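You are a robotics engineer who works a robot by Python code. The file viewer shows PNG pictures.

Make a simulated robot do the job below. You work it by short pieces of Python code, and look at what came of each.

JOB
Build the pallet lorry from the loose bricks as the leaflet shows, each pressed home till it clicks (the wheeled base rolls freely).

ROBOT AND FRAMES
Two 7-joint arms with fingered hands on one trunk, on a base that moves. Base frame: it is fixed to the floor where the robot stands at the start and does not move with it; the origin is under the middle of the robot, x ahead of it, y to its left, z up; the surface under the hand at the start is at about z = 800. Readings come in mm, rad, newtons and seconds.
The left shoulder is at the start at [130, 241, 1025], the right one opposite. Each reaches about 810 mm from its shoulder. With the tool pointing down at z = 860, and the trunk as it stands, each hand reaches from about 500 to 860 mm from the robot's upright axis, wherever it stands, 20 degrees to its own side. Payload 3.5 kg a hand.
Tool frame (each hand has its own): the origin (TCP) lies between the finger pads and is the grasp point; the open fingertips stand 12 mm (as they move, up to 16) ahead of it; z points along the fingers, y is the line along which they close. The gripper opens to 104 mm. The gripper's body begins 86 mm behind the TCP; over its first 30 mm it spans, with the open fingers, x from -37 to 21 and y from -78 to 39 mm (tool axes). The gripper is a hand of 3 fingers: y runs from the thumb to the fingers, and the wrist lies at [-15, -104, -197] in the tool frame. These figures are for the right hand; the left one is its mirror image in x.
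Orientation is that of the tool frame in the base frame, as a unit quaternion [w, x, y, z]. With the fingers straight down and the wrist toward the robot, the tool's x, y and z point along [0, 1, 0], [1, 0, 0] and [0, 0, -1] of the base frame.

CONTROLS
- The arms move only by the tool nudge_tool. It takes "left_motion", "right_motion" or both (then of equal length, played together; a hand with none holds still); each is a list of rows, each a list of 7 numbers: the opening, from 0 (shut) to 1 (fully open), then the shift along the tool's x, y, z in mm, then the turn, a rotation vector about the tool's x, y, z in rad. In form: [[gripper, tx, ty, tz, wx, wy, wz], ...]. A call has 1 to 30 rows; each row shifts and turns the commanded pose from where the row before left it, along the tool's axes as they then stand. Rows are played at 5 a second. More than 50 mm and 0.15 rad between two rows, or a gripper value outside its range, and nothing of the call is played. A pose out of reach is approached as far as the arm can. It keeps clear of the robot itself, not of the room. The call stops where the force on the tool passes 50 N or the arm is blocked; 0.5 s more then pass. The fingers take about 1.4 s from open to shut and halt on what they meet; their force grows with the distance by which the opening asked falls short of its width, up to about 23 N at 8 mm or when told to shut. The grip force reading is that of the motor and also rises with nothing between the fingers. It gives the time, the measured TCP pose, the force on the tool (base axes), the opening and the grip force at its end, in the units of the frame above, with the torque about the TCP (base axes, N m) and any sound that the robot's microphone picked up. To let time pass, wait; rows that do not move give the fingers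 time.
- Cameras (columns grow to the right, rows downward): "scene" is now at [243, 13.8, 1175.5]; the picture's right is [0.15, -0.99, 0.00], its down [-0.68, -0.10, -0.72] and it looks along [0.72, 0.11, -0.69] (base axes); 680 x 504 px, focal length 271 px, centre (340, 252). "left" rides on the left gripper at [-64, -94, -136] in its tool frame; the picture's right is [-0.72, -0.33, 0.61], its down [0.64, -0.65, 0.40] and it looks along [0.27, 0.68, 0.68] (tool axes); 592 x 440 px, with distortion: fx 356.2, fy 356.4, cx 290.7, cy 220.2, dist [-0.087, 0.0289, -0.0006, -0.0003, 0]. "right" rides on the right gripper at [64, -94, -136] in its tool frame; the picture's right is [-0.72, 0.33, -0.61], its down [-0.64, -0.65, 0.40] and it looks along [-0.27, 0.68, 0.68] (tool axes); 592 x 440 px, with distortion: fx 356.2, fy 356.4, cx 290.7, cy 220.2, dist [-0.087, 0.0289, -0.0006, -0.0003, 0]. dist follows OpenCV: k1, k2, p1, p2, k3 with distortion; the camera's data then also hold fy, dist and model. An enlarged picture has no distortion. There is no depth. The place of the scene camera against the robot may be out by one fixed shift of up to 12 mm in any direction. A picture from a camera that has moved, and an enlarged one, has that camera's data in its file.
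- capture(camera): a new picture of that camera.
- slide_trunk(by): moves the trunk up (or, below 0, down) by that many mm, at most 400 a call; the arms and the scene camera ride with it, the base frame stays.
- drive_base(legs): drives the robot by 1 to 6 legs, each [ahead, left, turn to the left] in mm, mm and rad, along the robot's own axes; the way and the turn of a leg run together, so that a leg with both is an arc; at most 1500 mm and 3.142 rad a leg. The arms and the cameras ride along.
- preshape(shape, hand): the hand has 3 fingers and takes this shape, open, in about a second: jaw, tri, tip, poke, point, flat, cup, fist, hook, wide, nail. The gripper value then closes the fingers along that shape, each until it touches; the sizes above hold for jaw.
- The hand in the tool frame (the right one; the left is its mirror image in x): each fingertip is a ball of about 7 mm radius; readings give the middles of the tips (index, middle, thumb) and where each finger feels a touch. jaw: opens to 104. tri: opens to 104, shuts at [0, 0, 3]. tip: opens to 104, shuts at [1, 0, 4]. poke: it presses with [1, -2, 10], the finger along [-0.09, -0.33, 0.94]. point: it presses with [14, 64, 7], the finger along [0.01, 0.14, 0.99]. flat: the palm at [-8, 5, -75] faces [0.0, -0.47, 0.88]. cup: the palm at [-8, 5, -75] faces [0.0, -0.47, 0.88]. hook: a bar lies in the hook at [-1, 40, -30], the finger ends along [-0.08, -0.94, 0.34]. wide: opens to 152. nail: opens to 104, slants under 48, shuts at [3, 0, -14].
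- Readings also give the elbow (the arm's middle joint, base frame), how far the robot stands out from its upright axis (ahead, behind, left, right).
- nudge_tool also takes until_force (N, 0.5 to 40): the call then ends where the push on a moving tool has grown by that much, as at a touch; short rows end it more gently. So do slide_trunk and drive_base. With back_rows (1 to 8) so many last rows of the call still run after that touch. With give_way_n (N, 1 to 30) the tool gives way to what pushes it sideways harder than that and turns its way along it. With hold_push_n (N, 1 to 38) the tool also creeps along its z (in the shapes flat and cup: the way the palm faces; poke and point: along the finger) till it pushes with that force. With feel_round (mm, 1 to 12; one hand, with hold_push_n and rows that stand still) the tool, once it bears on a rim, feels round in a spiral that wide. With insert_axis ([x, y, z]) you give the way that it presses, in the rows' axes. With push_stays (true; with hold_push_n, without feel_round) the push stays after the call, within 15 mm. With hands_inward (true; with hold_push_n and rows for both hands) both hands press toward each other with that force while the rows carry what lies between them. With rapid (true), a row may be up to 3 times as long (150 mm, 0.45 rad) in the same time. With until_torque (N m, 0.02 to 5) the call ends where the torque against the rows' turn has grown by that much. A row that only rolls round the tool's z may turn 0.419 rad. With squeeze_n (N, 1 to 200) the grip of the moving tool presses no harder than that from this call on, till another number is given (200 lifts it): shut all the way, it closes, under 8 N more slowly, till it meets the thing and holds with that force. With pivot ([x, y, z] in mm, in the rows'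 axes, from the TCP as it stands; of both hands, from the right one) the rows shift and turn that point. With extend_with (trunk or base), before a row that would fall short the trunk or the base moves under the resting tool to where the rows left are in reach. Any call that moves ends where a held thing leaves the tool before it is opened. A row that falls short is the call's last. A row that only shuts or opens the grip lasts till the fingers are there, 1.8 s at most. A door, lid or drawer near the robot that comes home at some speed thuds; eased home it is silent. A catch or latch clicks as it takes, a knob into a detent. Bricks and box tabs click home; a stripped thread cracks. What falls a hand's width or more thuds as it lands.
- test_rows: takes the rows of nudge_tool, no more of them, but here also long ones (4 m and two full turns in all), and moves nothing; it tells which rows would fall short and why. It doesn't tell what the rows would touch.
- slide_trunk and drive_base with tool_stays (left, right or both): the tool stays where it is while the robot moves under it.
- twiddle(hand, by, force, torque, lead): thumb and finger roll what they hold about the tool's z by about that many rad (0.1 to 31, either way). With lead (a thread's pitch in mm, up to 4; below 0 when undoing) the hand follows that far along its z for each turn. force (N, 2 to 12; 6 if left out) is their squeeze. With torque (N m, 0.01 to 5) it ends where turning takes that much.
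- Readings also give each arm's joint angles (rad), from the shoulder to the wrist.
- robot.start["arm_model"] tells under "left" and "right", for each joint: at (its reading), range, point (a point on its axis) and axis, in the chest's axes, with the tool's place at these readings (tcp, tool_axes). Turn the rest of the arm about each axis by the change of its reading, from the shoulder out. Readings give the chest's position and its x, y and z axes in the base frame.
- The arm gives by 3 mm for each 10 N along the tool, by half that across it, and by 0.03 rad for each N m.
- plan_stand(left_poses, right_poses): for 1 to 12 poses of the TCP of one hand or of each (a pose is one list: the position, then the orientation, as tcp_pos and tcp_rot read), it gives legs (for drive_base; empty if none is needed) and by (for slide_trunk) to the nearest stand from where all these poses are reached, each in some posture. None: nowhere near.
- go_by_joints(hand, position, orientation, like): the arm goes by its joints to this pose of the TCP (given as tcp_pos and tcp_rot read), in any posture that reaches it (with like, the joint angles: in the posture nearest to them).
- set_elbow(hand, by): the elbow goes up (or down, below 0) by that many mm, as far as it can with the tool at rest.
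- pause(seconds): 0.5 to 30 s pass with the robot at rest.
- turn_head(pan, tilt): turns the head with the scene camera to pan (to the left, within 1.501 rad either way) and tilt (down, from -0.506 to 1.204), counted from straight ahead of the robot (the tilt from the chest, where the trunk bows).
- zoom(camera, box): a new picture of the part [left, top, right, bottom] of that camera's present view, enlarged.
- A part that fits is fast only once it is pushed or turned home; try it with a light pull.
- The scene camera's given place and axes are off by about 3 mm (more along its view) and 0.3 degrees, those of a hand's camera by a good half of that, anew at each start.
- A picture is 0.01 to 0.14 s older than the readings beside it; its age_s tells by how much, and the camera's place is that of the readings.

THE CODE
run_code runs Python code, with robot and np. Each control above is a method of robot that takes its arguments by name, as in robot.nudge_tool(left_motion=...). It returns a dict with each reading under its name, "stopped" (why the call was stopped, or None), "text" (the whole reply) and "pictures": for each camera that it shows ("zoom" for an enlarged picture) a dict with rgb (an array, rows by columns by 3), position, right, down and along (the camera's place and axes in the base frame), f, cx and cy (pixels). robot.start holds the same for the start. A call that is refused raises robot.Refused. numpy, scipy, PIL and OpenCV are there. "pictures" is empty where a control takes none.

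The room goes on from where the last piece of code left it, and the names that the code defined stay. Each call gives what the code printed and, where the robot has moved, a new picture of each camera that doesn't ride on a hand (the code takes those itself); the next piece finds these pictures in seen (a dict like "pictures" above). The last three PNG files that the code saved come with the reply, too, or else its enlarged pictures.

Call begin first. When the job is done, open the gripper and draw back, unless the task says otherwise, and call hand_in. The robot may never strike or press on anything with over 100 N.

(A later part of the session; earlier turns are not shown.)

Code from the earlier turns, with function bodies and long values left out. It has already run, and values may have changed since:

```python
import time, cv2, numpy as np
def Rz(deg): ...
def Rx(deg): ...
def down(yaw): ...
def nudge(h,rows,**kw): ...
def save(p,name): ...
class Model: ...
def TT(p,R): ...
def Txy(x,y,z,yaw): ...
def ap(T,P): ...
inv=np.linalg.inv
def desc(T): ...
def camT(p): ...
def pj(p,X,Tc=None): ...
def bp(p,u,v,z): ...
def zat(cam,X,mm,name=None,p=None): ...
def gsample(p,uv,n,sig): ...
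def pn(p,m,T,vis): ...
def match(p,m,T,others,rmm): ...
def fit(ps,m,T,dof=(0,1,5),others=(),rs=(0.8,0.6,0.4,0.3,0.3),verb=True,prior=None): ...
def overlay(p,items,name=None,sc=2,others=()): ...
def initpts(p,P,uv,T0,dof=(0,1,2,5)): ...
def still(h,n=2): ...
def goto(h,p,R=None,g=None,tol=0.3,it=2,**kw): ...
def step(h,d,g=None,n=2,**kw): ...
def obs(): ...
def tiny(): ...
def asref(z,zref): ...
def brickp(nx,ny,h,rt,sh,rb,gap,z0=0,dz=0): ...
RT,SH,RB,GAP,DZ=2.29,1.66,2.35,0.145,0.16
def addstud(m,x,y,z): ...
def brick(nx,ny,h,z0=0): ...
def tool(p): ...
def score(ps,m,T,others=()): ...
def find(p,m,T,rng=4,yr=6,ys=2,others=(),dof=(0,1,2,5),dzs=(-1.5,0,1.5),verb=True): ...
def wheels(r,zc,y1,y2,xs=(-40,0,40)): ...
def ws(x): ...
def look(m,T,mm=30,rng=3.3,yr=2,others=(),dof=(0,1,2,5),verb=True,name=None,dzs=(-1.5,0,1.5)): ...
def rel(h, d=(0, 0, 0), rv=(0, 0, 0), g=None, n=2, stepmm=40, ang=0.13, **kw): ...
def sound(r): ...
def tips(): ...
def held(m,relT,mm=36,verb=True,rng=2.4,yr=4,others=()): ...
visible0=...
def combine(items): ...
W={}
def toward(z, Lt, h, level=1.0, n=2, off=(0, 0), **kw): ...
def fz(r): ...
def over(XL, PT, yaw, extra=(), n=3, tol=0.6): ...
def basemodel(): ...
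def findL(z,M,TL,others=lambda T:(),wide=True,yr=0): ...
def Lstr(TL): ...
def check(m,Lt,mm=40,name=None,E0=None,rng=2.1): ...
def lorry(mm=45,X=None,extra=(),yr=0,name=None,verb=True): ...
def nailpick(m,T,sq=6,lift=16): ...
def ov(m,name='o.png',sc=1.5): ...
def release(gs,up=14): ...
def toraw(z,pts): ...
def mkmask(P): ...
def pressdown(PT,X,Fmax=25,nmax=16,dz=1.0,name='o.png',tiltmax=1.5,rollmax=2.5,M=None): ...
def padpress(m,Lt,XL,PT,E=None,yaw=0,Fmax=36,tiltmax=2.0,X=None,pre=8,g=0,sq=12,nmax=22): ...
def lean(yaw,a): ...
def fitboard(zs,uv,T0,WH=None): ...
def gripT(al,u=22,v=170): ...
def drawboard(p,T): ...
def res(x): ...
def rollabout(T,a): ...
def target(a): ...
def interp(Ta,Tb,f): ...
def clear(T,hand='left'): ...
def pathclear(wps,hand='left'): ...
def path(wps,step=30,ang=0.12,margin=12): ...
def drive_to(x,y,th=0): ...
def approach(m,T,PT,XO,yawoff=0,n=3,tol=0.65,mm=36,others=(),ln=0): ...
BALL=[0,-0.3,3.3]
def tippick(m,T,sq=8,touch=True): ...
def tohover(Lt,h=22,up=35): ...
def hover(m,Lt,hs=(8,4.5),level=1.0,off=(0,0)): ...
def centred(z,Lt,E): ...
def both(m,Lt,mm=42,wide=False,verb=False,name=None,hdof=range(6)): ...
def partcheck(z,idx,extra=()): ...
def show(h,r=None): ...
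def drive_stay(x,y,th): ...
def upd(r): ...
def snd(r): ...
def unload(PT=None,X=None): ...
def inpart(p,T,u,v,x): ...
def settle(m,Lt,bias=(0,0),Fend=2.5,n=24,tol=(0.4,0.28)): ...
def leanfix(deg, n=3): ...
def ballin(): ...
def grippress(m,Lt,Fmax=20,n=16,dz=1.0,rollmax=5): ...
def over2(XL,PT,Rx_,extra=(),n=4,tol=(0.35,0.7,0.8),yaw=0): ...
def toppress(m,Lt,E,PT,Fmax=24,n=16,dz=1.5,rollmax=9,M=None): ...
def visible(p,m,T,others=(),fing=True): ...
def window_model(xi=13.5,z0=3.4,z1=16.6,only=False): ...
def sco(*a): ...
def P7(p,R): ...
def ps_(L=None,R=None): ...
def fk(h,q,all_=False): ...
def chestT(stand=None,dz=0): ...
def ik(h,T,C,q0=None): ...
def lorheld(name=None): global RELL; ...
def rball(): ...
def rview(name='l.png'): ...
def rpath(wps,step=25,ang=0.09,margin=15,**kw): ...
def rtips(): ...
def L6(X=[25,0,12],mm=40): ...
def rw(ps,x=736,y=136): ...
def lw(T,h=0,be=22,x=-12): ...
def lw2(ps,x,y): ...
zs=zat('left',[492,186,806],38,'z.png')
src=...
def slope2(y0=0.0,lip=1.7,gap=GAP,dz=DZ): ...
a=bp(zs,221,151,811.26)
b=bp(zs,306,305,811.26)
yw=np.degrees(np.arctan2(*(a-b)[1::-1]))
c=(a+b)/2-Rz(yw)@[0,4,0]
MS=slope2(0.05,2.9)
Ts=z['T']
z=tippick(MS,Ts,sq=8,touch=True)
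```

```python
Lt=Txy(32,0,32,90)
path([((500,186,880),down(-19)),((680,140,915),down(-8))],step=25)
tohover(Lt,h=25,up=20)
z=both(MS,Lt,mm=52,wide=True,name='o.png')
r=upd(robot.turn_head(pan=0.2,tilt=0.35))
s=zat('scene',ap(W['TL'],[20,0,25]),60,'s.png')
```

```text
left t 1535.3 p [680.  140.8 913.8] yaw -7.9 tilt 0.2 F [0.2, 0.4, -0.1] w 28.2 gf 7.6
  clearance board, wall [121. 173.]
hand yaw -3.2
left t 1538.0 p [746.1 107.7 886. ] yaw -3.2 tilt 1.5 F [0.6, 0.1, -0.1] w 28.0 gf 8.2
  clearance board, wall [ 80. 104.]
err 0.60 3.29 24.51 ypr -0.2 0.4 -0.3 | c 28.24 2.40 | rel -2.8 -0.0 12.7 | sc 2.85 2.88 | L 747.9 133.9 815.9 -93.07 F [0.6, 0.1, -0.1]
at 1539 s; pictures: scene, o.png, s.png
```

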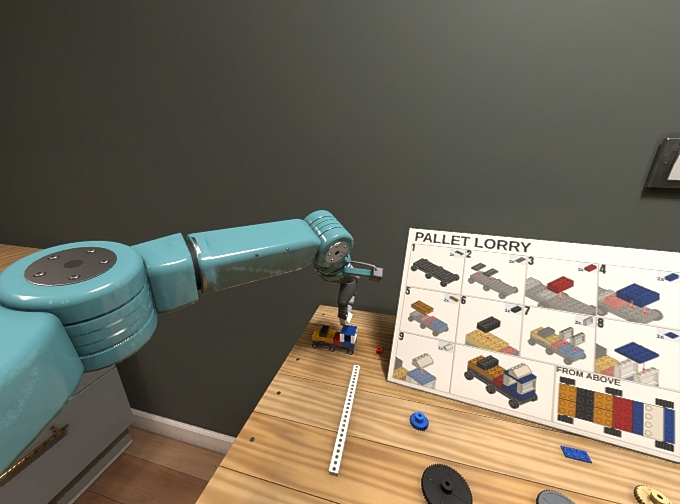

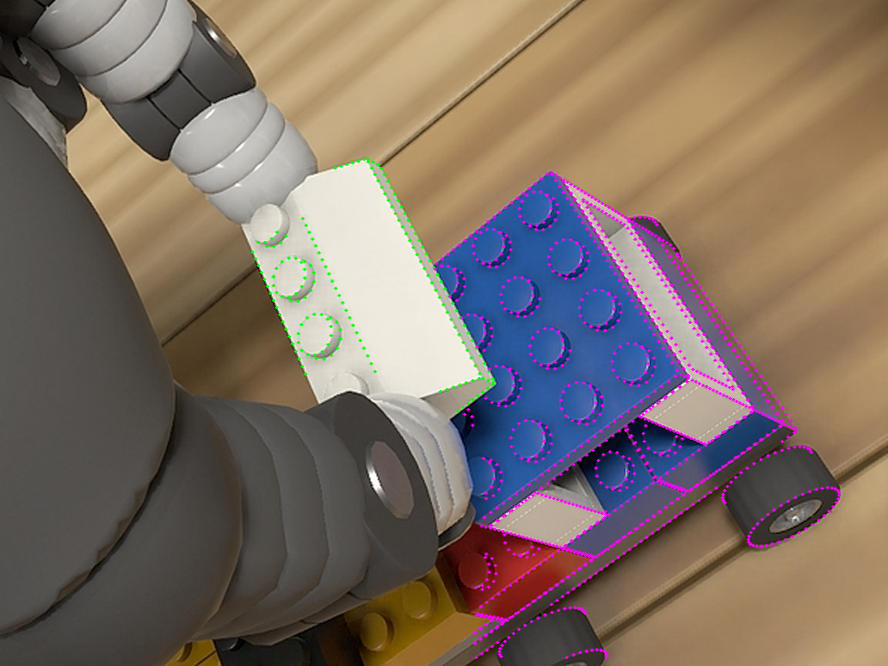

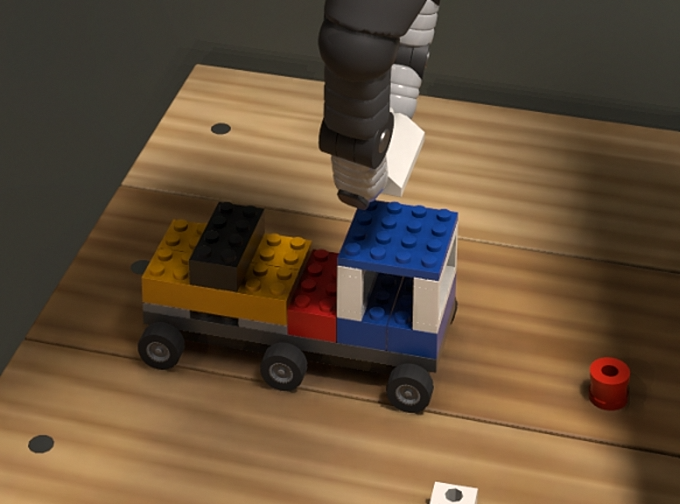

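```python
z=both(MS,Lt);z=hover(MS,Lt,hs=(12,6))
def scenecheck(z,m,name='s.png'):
    s=zat('scene',ap(W['TL'],[15,0,22]),60);E=inv(W['TL'])@W['Tp']
    T=find(s,W['ML'],W['TL']@TT([0,0,0],np.eye(3)),rng=13.5,yr=0,ys=1,dof=(0,1,5),verb=False,others=[(m,W['Tp'])])
    T=fit(s,W['ML'],T,(0,1,2,3,4,5),others=[(m,T@E)],rs=(0.6,0.5,0.4),verb=True);print('lorry sc',score(s,W['ML'],T))
    v=ap(inv(W['TL']),camT(z)[:3,3])-E[:3,3];v/=v[2]
    # mask: only the part's front half, clear of the fingers
    m2=Model();k=m.P[:,1]<-2.5;m2.P=m.P[k];m2.T=m.T[k];m2.K=m.K[k];m2.polys=m.polys;m2.cyls=m.cyls;m2.done()
    out=[]
    for d in np.arange(-2,2.01,0.25):
        Tp=T@TT(E[:3,3]+d*v,E[:3,:3]);vis=visible0(s,m2,Tp,(),False);uv,n=pn(s,m2,Tp,vis);out.append((d,round(float(gsample(s,uv[None],n[None],1.0)[0].mean()),1)))
    print(out);d=max(out,key=lambda a:a[1])[0]
    Tp=T@TT(E[:3,3]+d*v,E[:3,:3]);a=cv2.resize(s['rgb'],None,fx=4,fy=4,interpolation=cv2.INTER_CUBIC)
    for mm_,TT_,col in((m2,Tp,(0,255,0)),(W['ML'],T,(255,0,255))):
        vis=visible0(s,mm_,TT_,(),False)
        for u,w in (pj(s,ap(TT_,mm_.P[vis]))+0.5)*4-0.5: cv2.circle(a,(int(u*16),int(w*16)),20,col,-1,cv2.LINE_AA,4)
    u,w=pj(s,Tp[:3,3])[0]*4;save(a[max(int(w)-350,0):int(w)+500,max(int(u)-450,0):int(u)+450],name);return d
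d=scenecheck(z,MS);ov(MS)
```

```text
err 0.48 3.65 24.53 ypr -1.4 0.4 0.1 | c 28.42 2.76 | rel -2.5 -0.2 12.8 | sc 2.86 2.87 | L 747.9 133.9 815.9 -93.06 F [0.0, -0.7, 0.0]
err 0.08 -0.08 10.72 ypr -0.2 -0.2 0.3 | c 10.75 0.11 | rel -2.4 -0.1 12.9 | sc 2.84 2.96 | L 746.8 134.2 815.8 -92.99 F [-1.1, -0.6, -1.0]
err -0.07 -0.46 5.91 ypr 0.2 0.1 -0.2 | c 5.45 0.33 | rel -2.5 -0.1 12.8 | sc 2.84 2.95 | L 745.9 133.9 815.7 -92.95 F [0.1, 0.9, 0.4]
[745.96 127.13 820.91] yaw -92.88 pitch 0.07 roll -0.23 n 2122/2452 med 0.105
lorry sc 2.71340737267278
[(np.float64(-2.0), 15.0), (np.float64(-1.75), 16.3), (np.float64(-1.5), 17.9), (np.float64(-1.25), 19.8), (np.float64(-1.0), 22.0), (np.float64(-0.75), 24.5), (np.float64(-0.5), 27.3), (np.float64(-0.25), 29.8), (np.float64(0.0), 31.8), (np.float64(0.25), 32.9), (np.float64(0.5), 32.9), (np.float64(0.75), 31.9), (np.float64(1.0), 30.2), (np.float64(1.25), 28.2), (np.float64(1.5), 26.3), (np.float64(1.75), 24.8), (np.float64(2.0), 24.1)]
at 1541 s; pictures: scene, s.png, o.png
```

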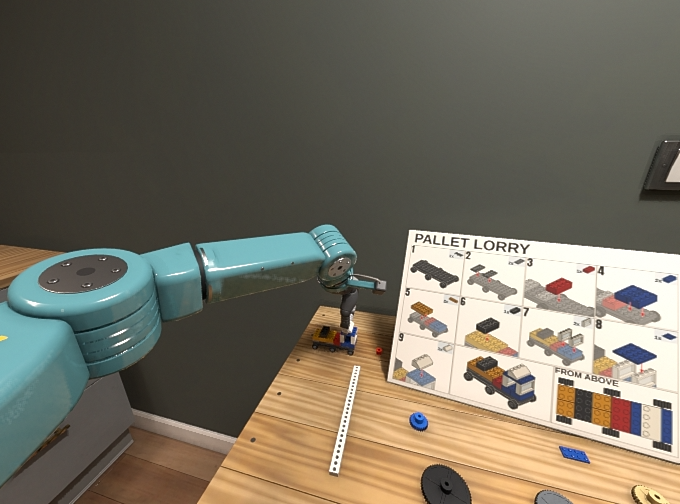

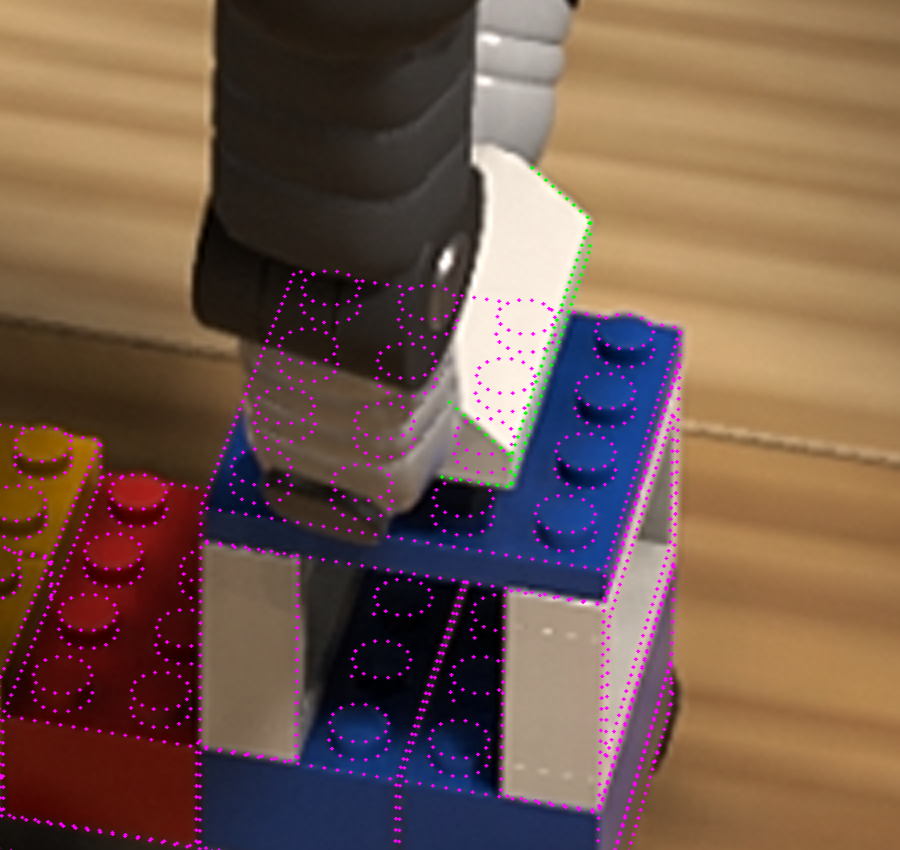

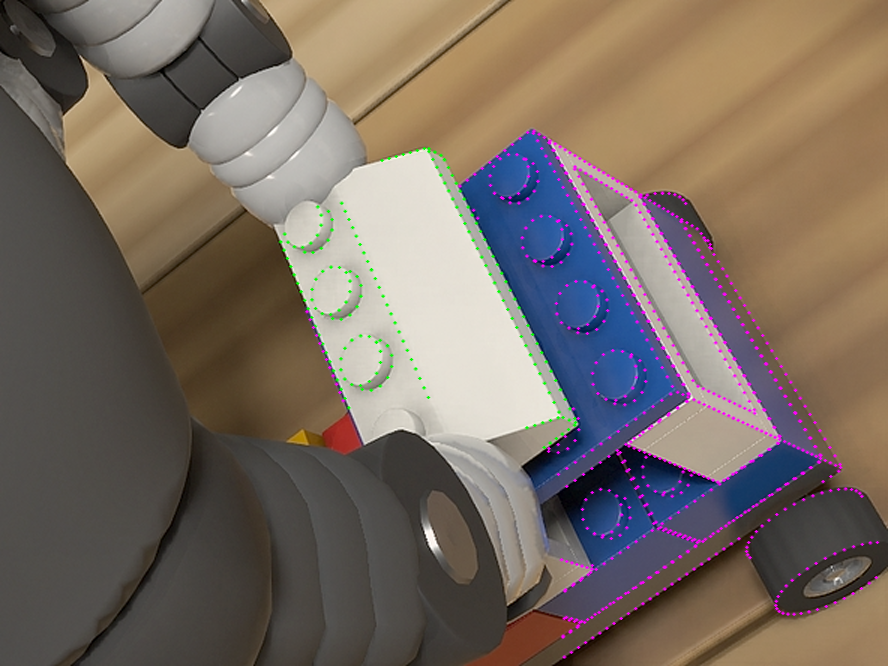

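```python
W['bias']=-0.35;W['relb']=False
z=both(MS,Lt);z=hover(MS,Lt,hs=(4.2,));z=settle(MS,Lt)
```

```text
err -0.26 -0.61 6.26 ypr 0.2 0.0 -0.2 | c 5.46 0.33 | rel -2.6 -0.3 12.5 | sc 2.81 2.95 | L 745.9 133.9 815.7 -92.96 F [0.1, 0.9, 0.4]
err 0.99 0.27 4.66 ypr 1.8 0.9 -0.6 | c 5.99 0.36 | rel -3.1 0.1 12.2 | sc 2.85 2.95 | L 747.1 134.6 816.0 -92.97 F [0.5, 0.1, 0.0]
err -0.20 0.15 3.60 ypr -0.0 0.9 -0.5 | c 3.49 0.24 | rel -3.1 0.1 12.2 | sc 2.85 2.96 | L 746.3 133.4 815.1 -92.99 F [0.0, -1.0, -0.5]
err 0.00 0.03 1.89 ypr 0.0 0.7 -1.0 | c 1.92 0.03 | rel -3.2 0.1 12.1 | sc 2.85 2.93 | L 745.7 135.2 815.6 -93.03 F [0.9, 0.0, 0.1]
err 0.03 0.13 1.84 ypr -0.4 0.6 -1.4 | c 1.98 0.09 | rel -3.0 0.1 12.1 | sc 2.81 2.93 | L 745.6 135.2 815.6 -93.07 F [-0.5, 0.5, 0.3]
err 0.15 -0.23 1.53 ypr -0.1 0.1 -1.6 | c 1.52 0.28 | rel -3.1 0.0 11.6 | sc 2.83 2.92 | L 747.6 135.9 815.2 -93.18 F [1.0, 0.1, 2.6]
slide
err -0.09 -0.31 1.76 ypr -0.1 -0.3 -1.8 | c 1.43 0.21 | rel -3.1 0.2 11.5 | sc 2.82 2.93 | L 745.7 134.5 815.2 -93.25 F [1.9, 0.3, 3.0]
lift
err 0.40 -0.13 4.23 ypr 0.1 0.9 -0.7 | c 4.57 0.34 | rel -2.8 0.0 12.2 | sc 2.83 2.97 | L 745.6 134.6 815.9 -93.74 F [0.0, -0.2, 0.5]
err 0.42 -0.23 2.00 ypr 0.1 0.9 -0.5 | c 2.29 0.43 | rel -2.8 -0.0 12.1 | sc 2.86 2.95 | L 745.8 134.3 815.0 -93.83 F [0.1, 0.6, 0.1]
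err 0.40 -0.21 3.16 ypr 0.1 0.7 -0.7 | c 3.43 0.40 | rel -2.8 -0.0 12.2 | sc 2.82 2.94 | L 746.4 133.5 815.6 -93.88 F [0.3, -1.1, 0.5]
err 0.35 -0.21 2.14 ypr 0.1 0.7 -0.7 | c 2.37 0.37 | rel -2.8 0.0 12.2 | sc 2.82 2.96 | L 745.6 133.9 815.2 -93.81 F [0.6, 0.7, -0.3]
err 0.31 -0.15 1.50 ypr -0.1 0.7 -1.4 | c 1.72 0.30 | rel -3.0 -0.1 11.9 | sc 2.84 2.92 | L 744.0 134.0 815.0 -93.88 F [0.2, 0.8, 1.2]
err 0.27 -0.16 1.46 ypr -0.1 0.4 -1.6 | c 1.63 0.29 | rel -3.0 -0.0 11.7 | sc 2.84 2.92 | L 744.0 133.9 815.0 -93.86 F [-0.6, 0.6, 1.8]
slide
err 0.34 -0.13 1.31 ypr -0.2 0.3 -1.5 | c 1.58 0.30 | rel -3.0 0.0 11.7 | sc 2.84 2.92 | L 744.0 134.0 815.1 -93.88 F [-0.5, 0.4, 2.4]
slide
err -0.13 -0.31 1.88 ypr -0.1 -0.2 -1.6 | c 1.50 0.18 | rel -3.0 0.2 11.5 | sc 2.83 2.93 | L 745.3 134.8 815.3 -94.08 F [0.9, -1.0, 2.5]
lift
err 0.26 -0.09 3.26 ypr 0.0 0.8 -0.7 | c 3.47 0.23 | rel -2.8 0.0 12.1 | sc 2.84 2.97 | L 744.4 134.6 815.4 -93.93 F [0.3, -0.8, 0.8]
err -0.77 -0.28 2.48 ypr 0.1 0.8 -0.7 | c 1.42 0.22 | rel -2.8 -0.1 12.0 | sc 2.83 2.95 | L 745.2 133.4 816.0 -94.18 F [-0.2, 0.0, 0.5]
err 0.25 -0.04 2.41 ypr 0.1 0.9 -0.7 | c 2.65 0.18 | rel -2.8 -0.0 12.1 | sc 2.85 2.95 | L 744.9 133.6 815.7 -93.98 F [0.1, -0.2, -0.2]
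err 1.43 -0.09 1.68 ypr 1.9 0.6 -1.7 | c 3.20 0.90 | rel -3.5 0.0 11.9 | sc 2.84 2.95 | L 744.7 134.3 814.9 -94.00 F [0.6, 0.6, 0.9]
err -0.20 0.17 2.78 ypr 0.4 0.5 -1.2 | c 2.68 0.25 | rel -3.4 0.1 12.2 | sc 2.80 2.95 | L 744.8 134.7 815.5 -94.49 F [-0.1, 0.2, 0.5]
err -0.44 0.78 2.09 ypr -1.6 0.8 -1.1 | c 2.17 0.90 | rel -2.8 -0.2 11.9 | sc 2.86 2.94 | L 743.6 134.2 814.4 -94.61 F [0.1, 0.0, -0.4]
err 1.01 -0.05 1.95 ypr -0.0 0.7 -0.8 | c 3.03 0.63 | rel -2.7 -0.1 12.1 | sc 2.84 2.96 | L 745.1 133.0 814.5 -94.62 F [-0.7, -0.3, 0.2]
err -0.39 0.43 3.11 ypr -0.0 0.6 -0.7 | c 3.02 0.57 | rel -2.7 -0.1 12.2 | sc 2.82 2.95 | L 744.9 134.4 816.3 -94.55 F [0.6, -0.5, -0.2]
err -0.09 -0.51 3.10 ypr -0.0 0.7 -0.6 | c 2.60 0.36 | rel -2.7 -0.1 12.1 | sc 2.84 2.93 | L 744.3 134.0 815.8 -94.52 F [0.0, 0.2, 0.7]
err -0.03 -1.08 3.08 ypr 1.7 0.6 -1.1 | c 2.20 0.86 | rel -3.3 -0.0 12.1 | sc 2.83 2.93 | L 744.4 134.1 815.7 -94.52 F [0.8, -0.1, -0.3]
err 0.32 1.16 2.88 ypr 0.2 0.6 -0.8 | c 4.13 0.79 | rel -3.3 -0.1 12.1 | sc 2.86 2.91 | L 743.6 133.1 814.2 -94.55 F [-0.6, 0.4, -0.5]
Traceback (most recent call last):
  File "code193", line 2, in <module>
    z=both(MS,Lt);z=hover(MS,Lt,hs=(4.2,));z=settle(MS,Lt)
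                                             ~~~~~~^^^^^^^
Exception: not settled
at 1564 s; pictures: scene, o.png
```

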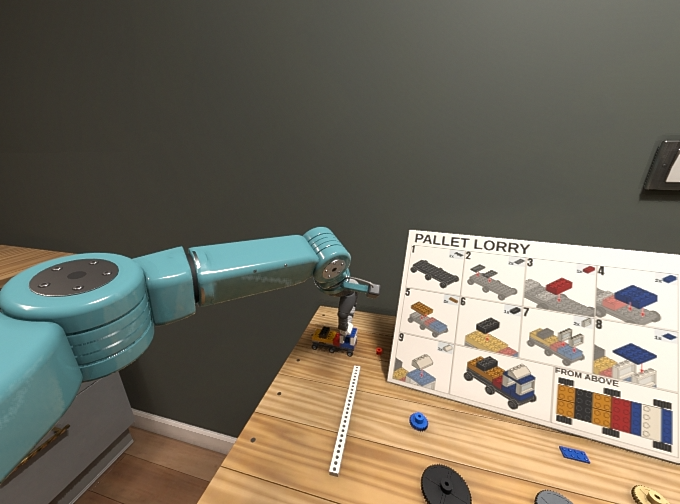

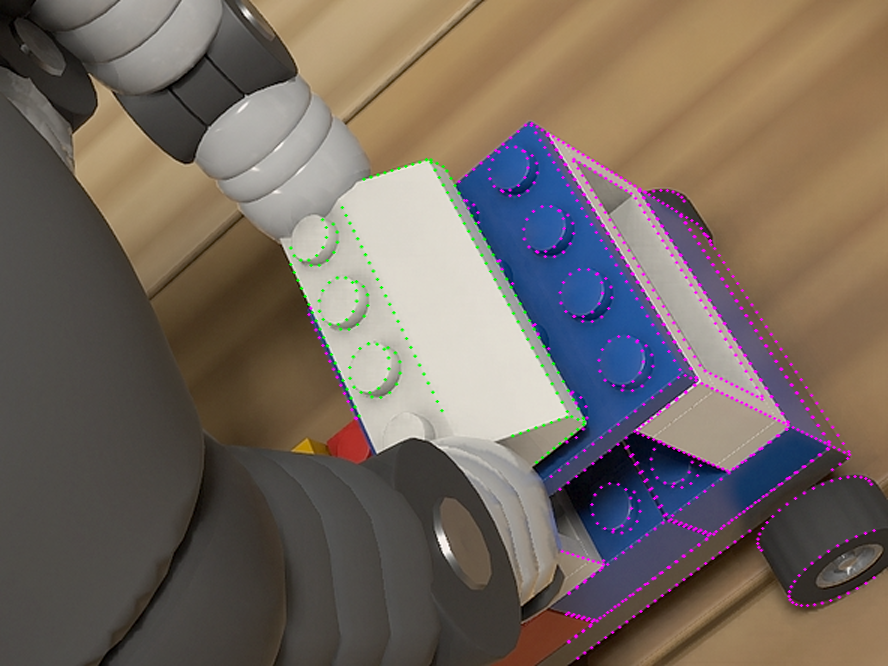

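```python
T0=find(zs,MS,Txy(491.8,185.3,798.5,-18.7),rng=1,yr=0,ys=1,verb=False)
for lip,dz,gap in [(2.7,DZ,GAP),(2.9,DZ,GAP),(3.0,DZ,GAP),(3.1,DZ,GAP),(3.2,DZ,GAP),(3.0,0.0,GAP),(3.0,0.0,0.1),(3.0,0.3,GAP),(3.2,0.0,0.1),(3.2,0.1,0.1)]:
    m=slope2(0.05,lip,gap,dz);T=fit(zs,m,T0,range(6),rs=(0.4,0.3,0.25,0.25),verb=False);E=inv(T0)@T
    z=W['z'];T2=fit(z,m,W['Tp'],range(6),rs=(0.6,0.4,0.3,0.25,0.25),verb=False)
    print(lip,dz,gap,desc(E),'%.3f'%score(zs,m,T),'| held',desc(inv(W['TL']@Lt)@T2),'%.3f'%score(z,m,T2))
a=cv2.resize(z['rgb'],None,fx=2,fy=2,interpolation=cv2.INTER_CUBIC);save(a,'z.png')
```

```text
2.7 0.16 0.145 [0.11 0.04 -0.13] yaw -0.10 pitch -0.33 roll 0.04 2.753 | held [0.75 1.35 2.31] yaw 0.25 pitch 0.42 roll -1.28 2.844
2.9 0.16 0.145 [0.13 0.05 -0.17] yaw -0.12 pitch -0.35 roll -0.01 2.757 | held [0.52 1.29 2.56] yaw 0.28 pitch 0.69 roll -0.88 2.848
3.0 0.16 0.145 [0.13 0.05 -0.17] yaw -0.12 pitch -0.36 roll 0.01 2.760 | held [0.37 1.23 2.73] yaw 0.31 pitch 0.80 roll -0.63 2.856
3.1 0.16 0.145 [0.09 0.03 -0.11] yaw -0.11 pitch -0.31 roll 0.04 2.753 | held [0.15 1.15 3.00] yaw 0.41 pitch 0.95 roll -0.22 2.865
3.2 0.16 0.145 [0.04 0.01 -0.03] yaw -0.10 pitch -0.25 roll 0.08 2.745 | held [0.01 1.10 3.17] yaw 0.46 pitch 1.06 roll 0.15 2.865
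3.0 0.0 0.145 [0.31 0.17 -0.49] yaw -0.18 pitch -0.56 roll 0.04 2.765 | held [0.46 1.33 2.62] yaw 0.35 pitch 0.72 roll -0.27 2.861
3.0 0.0 0.1 [0.63 0.38 -1.14] yaw -0.19 pitch -0.64 roll 0.18 2.748 | held [0.90 1.62 1.97] yaw 0.27 pitch 0.54 roll -0.22 2.880
3.0 0.3 0.145 [-0.05 -0.07 0.15] yaw -0.06 pitch -0.13 roll -0.07 2.746 | held [0.18 1.09 2.98] yaw 0.34 pitch 0.98 roll -0.83 2.856
3.2 0.0 0.1 [0.52 0.33 -0.96] yaw -0.18 pitch -0.53 roll 0.35 2.731 | held [0.65 1.52 2.26] yaw 0.36 pitch 0.78 roll 0.34 2.875
3.2 0.1 0.1 [0.44 0.27 -0.82] yaw -0.15 pitch -0.43 roll 0.24 2.732 | held [0.48 1.42 2.48] yaw 0.40 pitch 0.88 roll 0.31 2.862
at 1564 s; pictures: z.png
```

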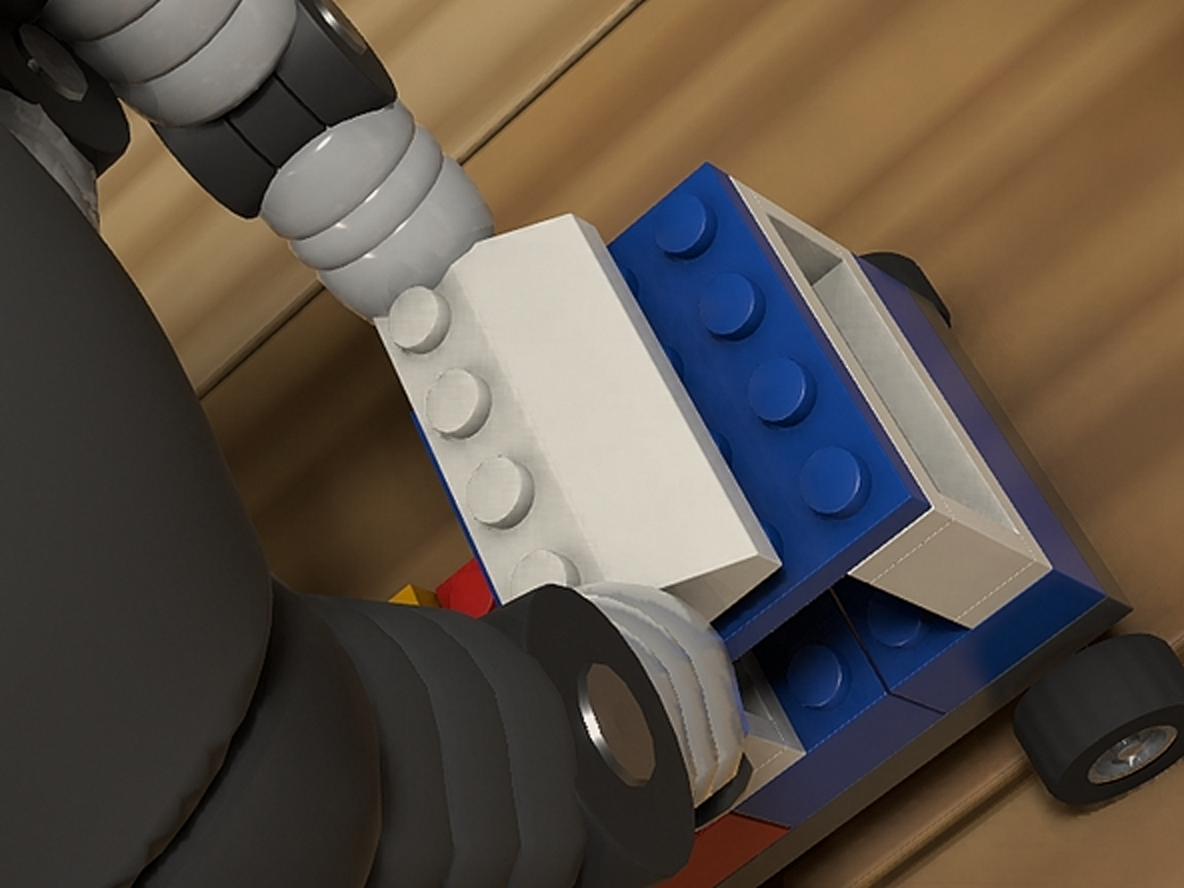

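```python
MS=slope2(0.05,3.15);W['bias']=0;W['relb']=False;W['sc']=0
z=both(MS,Lt);z=both(MS,Lt);d=scenecheck(z,MS,name='s.png');print(d)
```

```text
err 0.15 1.16 2.99 ypr 0.4 1.0 -0.1 | c 4.03 0.88 | rel -3.3 -0.3 12.0 | sc 2.86 2.95 | L 743.6 133.2 814.2 -94.56 F [-0.6, 0.4, -0.5]
err 0.12 1.14 3.05 ypr 0.4 1.0 -0.2 | c 4.04 0.88 | rel -3.4 -0.3 12.0 | sc 2.87 2.93 | L 743.6 133.2 814.1 -94.54 F [-0.6, 0.4, -0.5]
[743.69 127.46 820.76] yaw -94.48 pitch 0.08 roll -0.22 n 2061/2454 med 0.104
lorry sc 2.688343543280132
[(np.float64(-2.0), 21.2), (np.float64(-1.75), 22.8), (np.float64(-1.5), 24.9), (np.float64(-1.25), 27.1), (np.float64(-1.0), 29.4), (np.float64(-0.75), 31.5), (np.float64(-0.5), 33.1), (np.float64(-0.25), 33.9), (np.float64(0.0), 33.8), (np.float64(0.25), 32.8), (np.float64(0.5), 31.2), (np.float64(0.75), 29.2), (np.float64(1.0), 27.3), (np.float64(1.25), 25.7), (np.float64(1.5), 24.5), (np.float64(1.75), 23.6), (np.float64(2.0), 23.0)]
-0.25
at 1564 s; pictures: s.png
```

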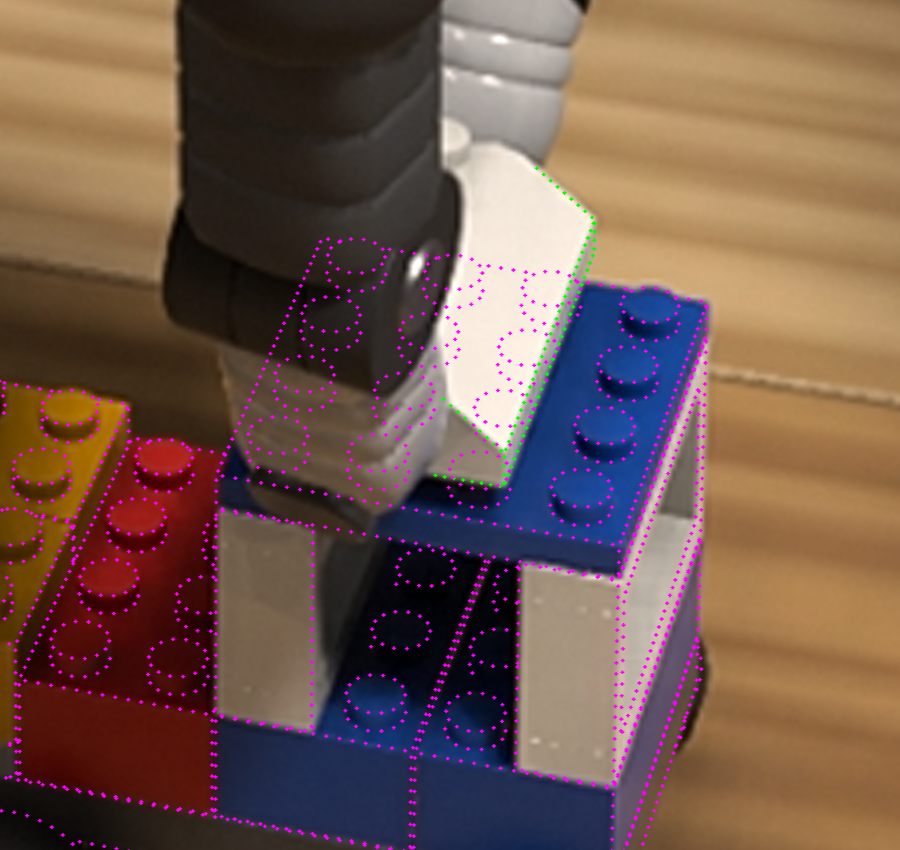

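```python
src=open('lib22.py').read().replace("tol=(0.4,0.28)):","tol=(0.4,0.28),mt=0.15):").replace("miss<0.15 and h<1.62","miss<mt and h<1.75")
exec(src)
z=settle(MS,Lt,mt=0.28,n=20,tol=(0.45,0.35))
```

```text
err -0.38 0.44 3.26 ypr -1.8 1.2 0.4 | c 3.16 0.58 | rel -2.6 -0.3 11.9 | sc 2.87 2.94 | L 744.3 134.9 814.7 -94.64 F [-0.9, -0.3, -0.2]
err -0.18 -0.27 3.44 ypr -0.2 1.1 0.2 | c 3.02 0.12 | rel -2.6 -0.3 11.9 | sc 2.85 2.95 | L 744.1 134.5 815.4 -94.49 F [-0.4, -0.3, 0.2]
err -0.22 -0.15 2.33 ypr -0.1 1.2 0.3 | c 1.97 0.00 | rel -2.7 -0.4 11.8 | sc 2.88 2.95 | L 745.6 133.0 815.6 -94.58 F [0.3, 0.3, -0.3]
err 0.01 -0.25 1.78 ypr 0.6 0.7 -0.6 | c 1.59 0.21 | rel -3.2 -0.3 11.7 | sc 2.85 2.95 | L 744.2 134.4 815.0 -94.46 F [1.3, 0.1, 0.5]
err -0.02 -0.29 1.80 ypr 0.5 0.5 -0.9 | c 1.54 0.22 | rel -3.3 -0.4 11.4 | sc 2.86 2.94 | L 743.9 133.1 815.0 -94.42 F [0.6, 0.5, 2.5]
slide
err -0.00 -0.28 1.75 ypr 0.4 0.5 -0.9 | c 1.54 0.23 | rel -3.3 -0.4 11.4 | sc 2.85 2.93 | L 743.9 133.1 815.1 -94.40 F [-0.2, -0.7, 2.3]
slide
err 0.15 -0.16 1.48 ypr 0.0 0.5 -1.1 | c 1.52 0.21 | rel -3.3 -0.8 11.3 | sc 2.84 2.90 | L 744.6 132.1 816.7 -94.36 F [-1.0, -0.1, 2.4]
err 0.61 -0.00 0.89 ypr -0.1 0.7 -1.1 | c 1.56 0.35 | rel -3.2 -0.8 11.3 | sc 2.85 2.84 | L 744.8 134.0 816.8 -94.10 F [-0.9, 0.0, 2.7]
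slide
err -0.06 -0.24 1.69 ypr -0.0 0.3 -1.0 | c 1.44 0.16 | rel -3.3 -0.8 11.2 | sc 2.86 2.93 | L 743.5 132.9 815.2 -94.08 F [-0.4, -0.3, 3.3]
at 1572 s; pictures: scene, o.png
```

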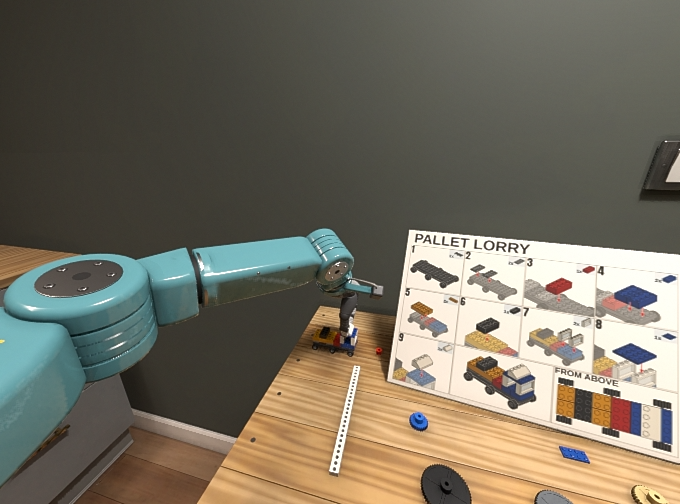

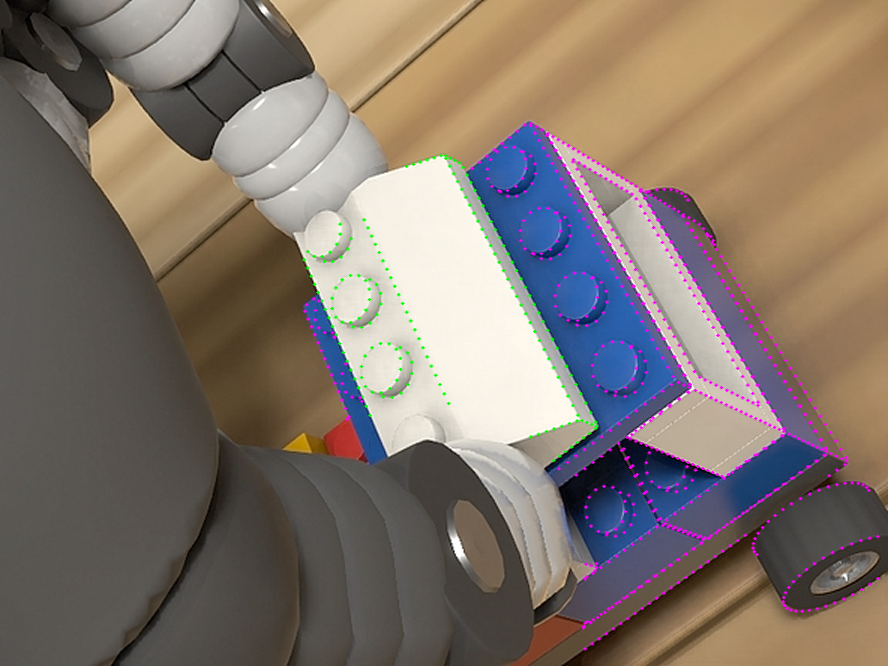

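```python
for i in range(5):
    r=rel('left',[0,0,-1],n=3);z=both(MS,Lt)
    if r['left_ft_force'][2]>6.5: break
ov(MS);d=scenecheck(z,MS,name='s.png')
```

```text
err 0.03 -0.18 1.49 ypr -0.0 0.1 -1.0 | c 1.39 0.16 | rel -3.2 -0.7 11.0 | sc 2.83 2.93 | L 743.6 132.6 815.3 -94.10 F [0.6, -0.2, 4.4]
err -0.03 -0.20 1.53 ypr -0.0 0.0 -1.4 | c 1.35 0.14 | rel -3.3 -0.7 10.6 | sc 2.84 2.96 | L 744.8 132.9 816.2 -94.28 F [1.0, 0.1, 5.6]
err -0.09 -0.22 1.59 ypr 0.0 0.1 -1.5 | c 1.33 0.12 | rel -3.3 -0.8 10.2 | sc 2.85 2.96 | L 744.7 132.5 816.2 -94.28 F [0.1, -0.2, 7.2]
[743.31 126.20 820.82] yaw -94.05 pitch 0.13 roll -0.34 n 2093/2399 med 0.105
lorry sc 2.681313686556403
[(np.float64(-2.0), 20.8), (np.float64(-1.75), 23.0), (np.float64(-1.5), 25.5), (np.float64(-1.25), 27.9), (np.float64(-1.0), 30.1), (np.float64(-0.75), 31.9), (np.float64(-0.5), 32.9), (np.float64(-0.25), 33.0), (np.float64(0.0), 32.1), (np.float64(0.25), 30.7), (np.float64(0.5), 28.9), (np.float64(0.75), 27.0), (np.float64(1.0), 25.3), (np.float64(1.25), 24.1), (np.float64(1.5), 23.3), (np.float64(1.75), 22.6), (np.float64(2.0), 22.0)]
at 1575 s; pictures: scene, o.png, s.png
```

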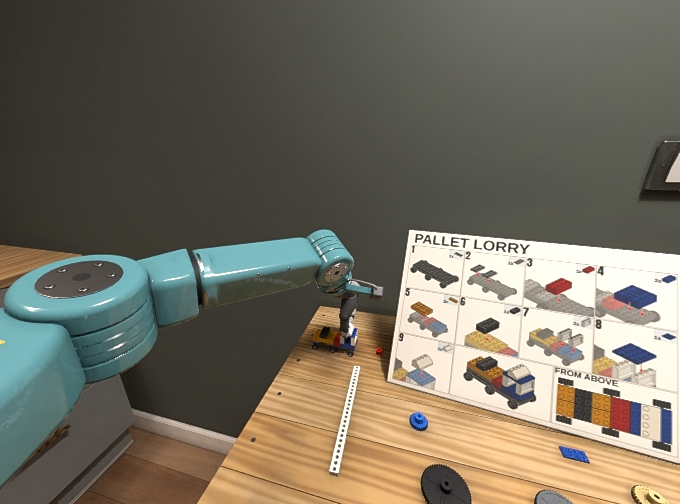

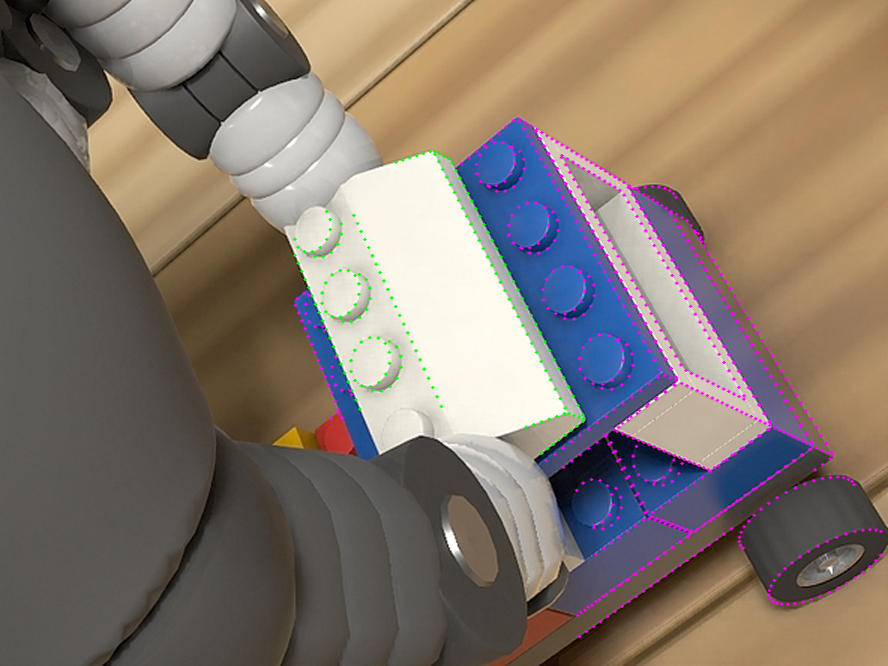

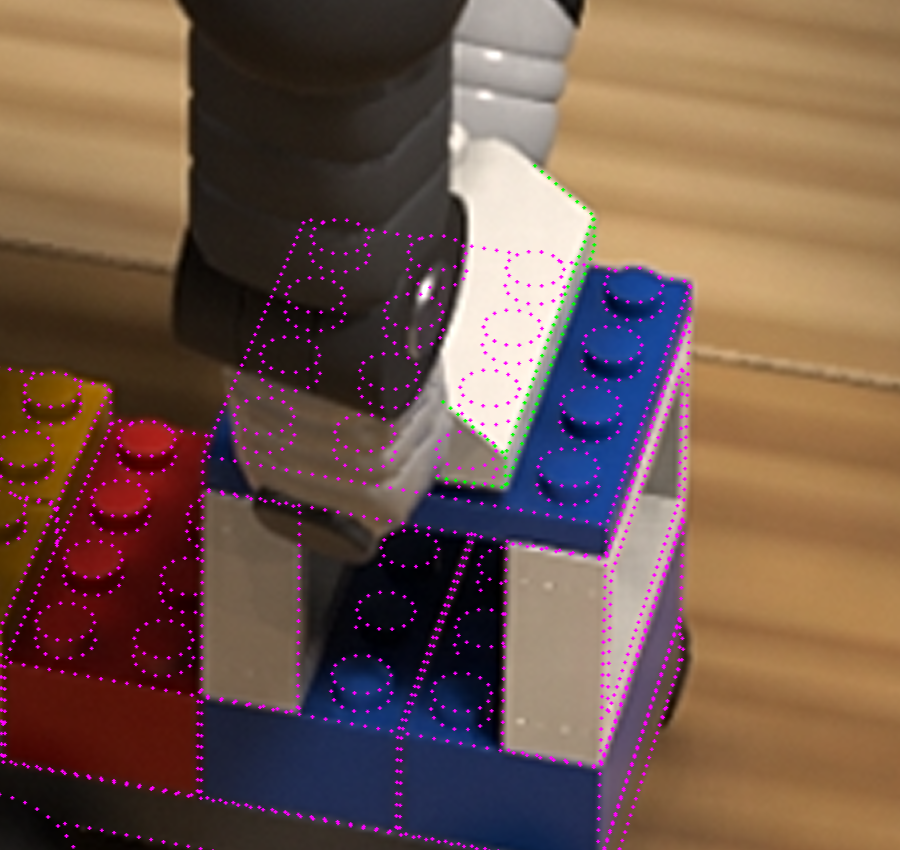

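```python
r=rel('left',[0,0,2.2],stepmm=1.2,n=3);print(r['left_ft_force'])
r=nudge('left',[[g,0,0,0,0,0,0] for g in (0.2,0.26,0.30,0.33,0.36,0.39,0.42,0.42)])
r=rel('left',[0,0,26],stepmm=5);show('left')
z=check(MS,Lt,mm=45,E0=Txy(0,0,1.25,0),name='o.png')
```

```text
[0.6, -0.4, 4.7]
left t 1580.7 p [742.4 104.8 884.2] yaw -3.9 tilt 1.2 F [-0.3, -0.1, 0.6] w 44.2 gf 0.1
on lorry [-0.04 -0.19 1.56] yaw 0.01 pitch -0.12 roll -1.42 | z if centred 1.33 (miss 0.13) | sc 2.78 2.94 | L 744.6 134.2 815.0 -94.22
at 1581 s; pictures: scene, o.png
```

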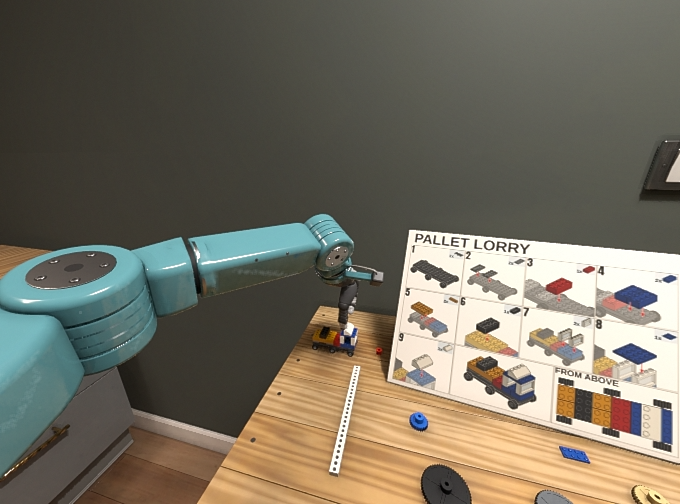

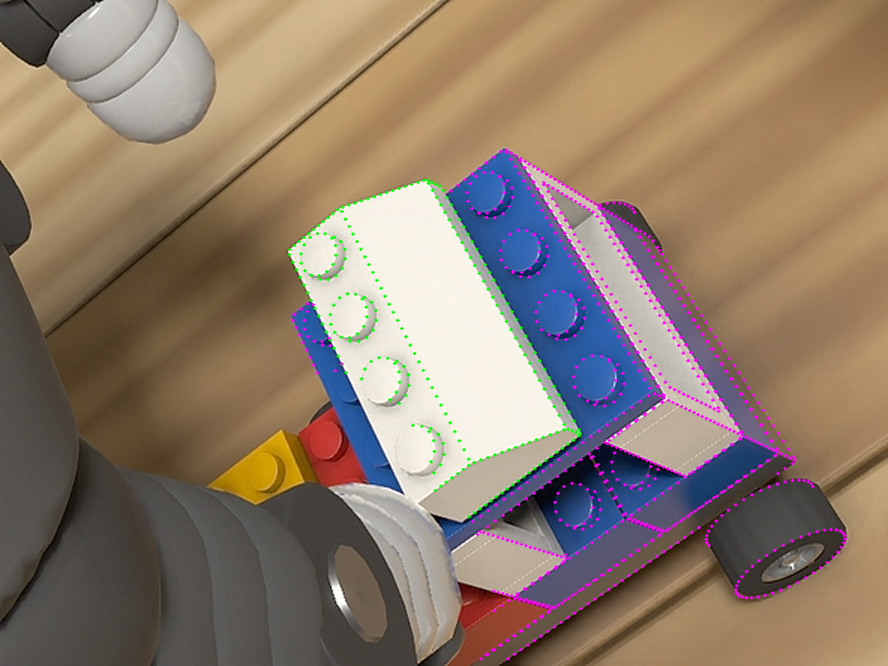

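```python
E=TT([0,0,1.33],z['E'][:3,:3]);ex=[(MS,Lt@E)];W['occ']=lambda T:[(MS,T@Lt@E)]
r=nudge('left',[[0.225,0,0,0,0,0,0]]*4,squeeze_n=20)
tt=[]
for i in range(3): r=still('left',2);tt.append(tips())
print(np.mean(tt,0),r['left_grip_width'])
PB=[-0.45,-0.4,3.5]
over2([30.7,0,57],PB,Rx(-1.3),extra=ex,n=1)
over2([30.7,0,51.5],PB,Rx(-1.3),extra=ex,n=6,tol=(0.4,0.6,0.8))
z=W['z'];print(np.round(ap(inv(W['TL']@Lt)@tool(z),tips()),1));overlay(z,[(z['M'],W['TL'])],'o.png',sc=1.5)
s=zat('scene',ap(W['TL'],[25,0,35]),50,'s.png')
```

```text
[[  0.1  18.    4.3]
 [  9.1  -3.6 -46.5]
 [  0.2 -20.1   3.4]] 21.7
over: off (lorry axes) [ 2.15 -0.82 -7.05]
over: off (lorry axes) [-0.73  0.68 -0.77]
over: off (lorry axes) [-0.7   0.67 -6.24]
over: off (lorry axes) [ 0.26  1.14 -0.33]
over: off (lorry axes) [ 0.82 -0.58  0.22]
over: off (lorry axes) [ 0.93 -0.59  0.12]
over: off (lorry axes) [-0.87  0.55  0.22]
over: off (lorry axes) [-0.75 -0.05  0.05]
over: off (lorry axes) [0.47 0.08 0.08]
[[ 18.3   2.3  19. ]
 [ -4.3  11.4  69.3]
 [-19.8   2.5  19.1]]
at 1589 s; pictures: scene, o.png, s.png
```

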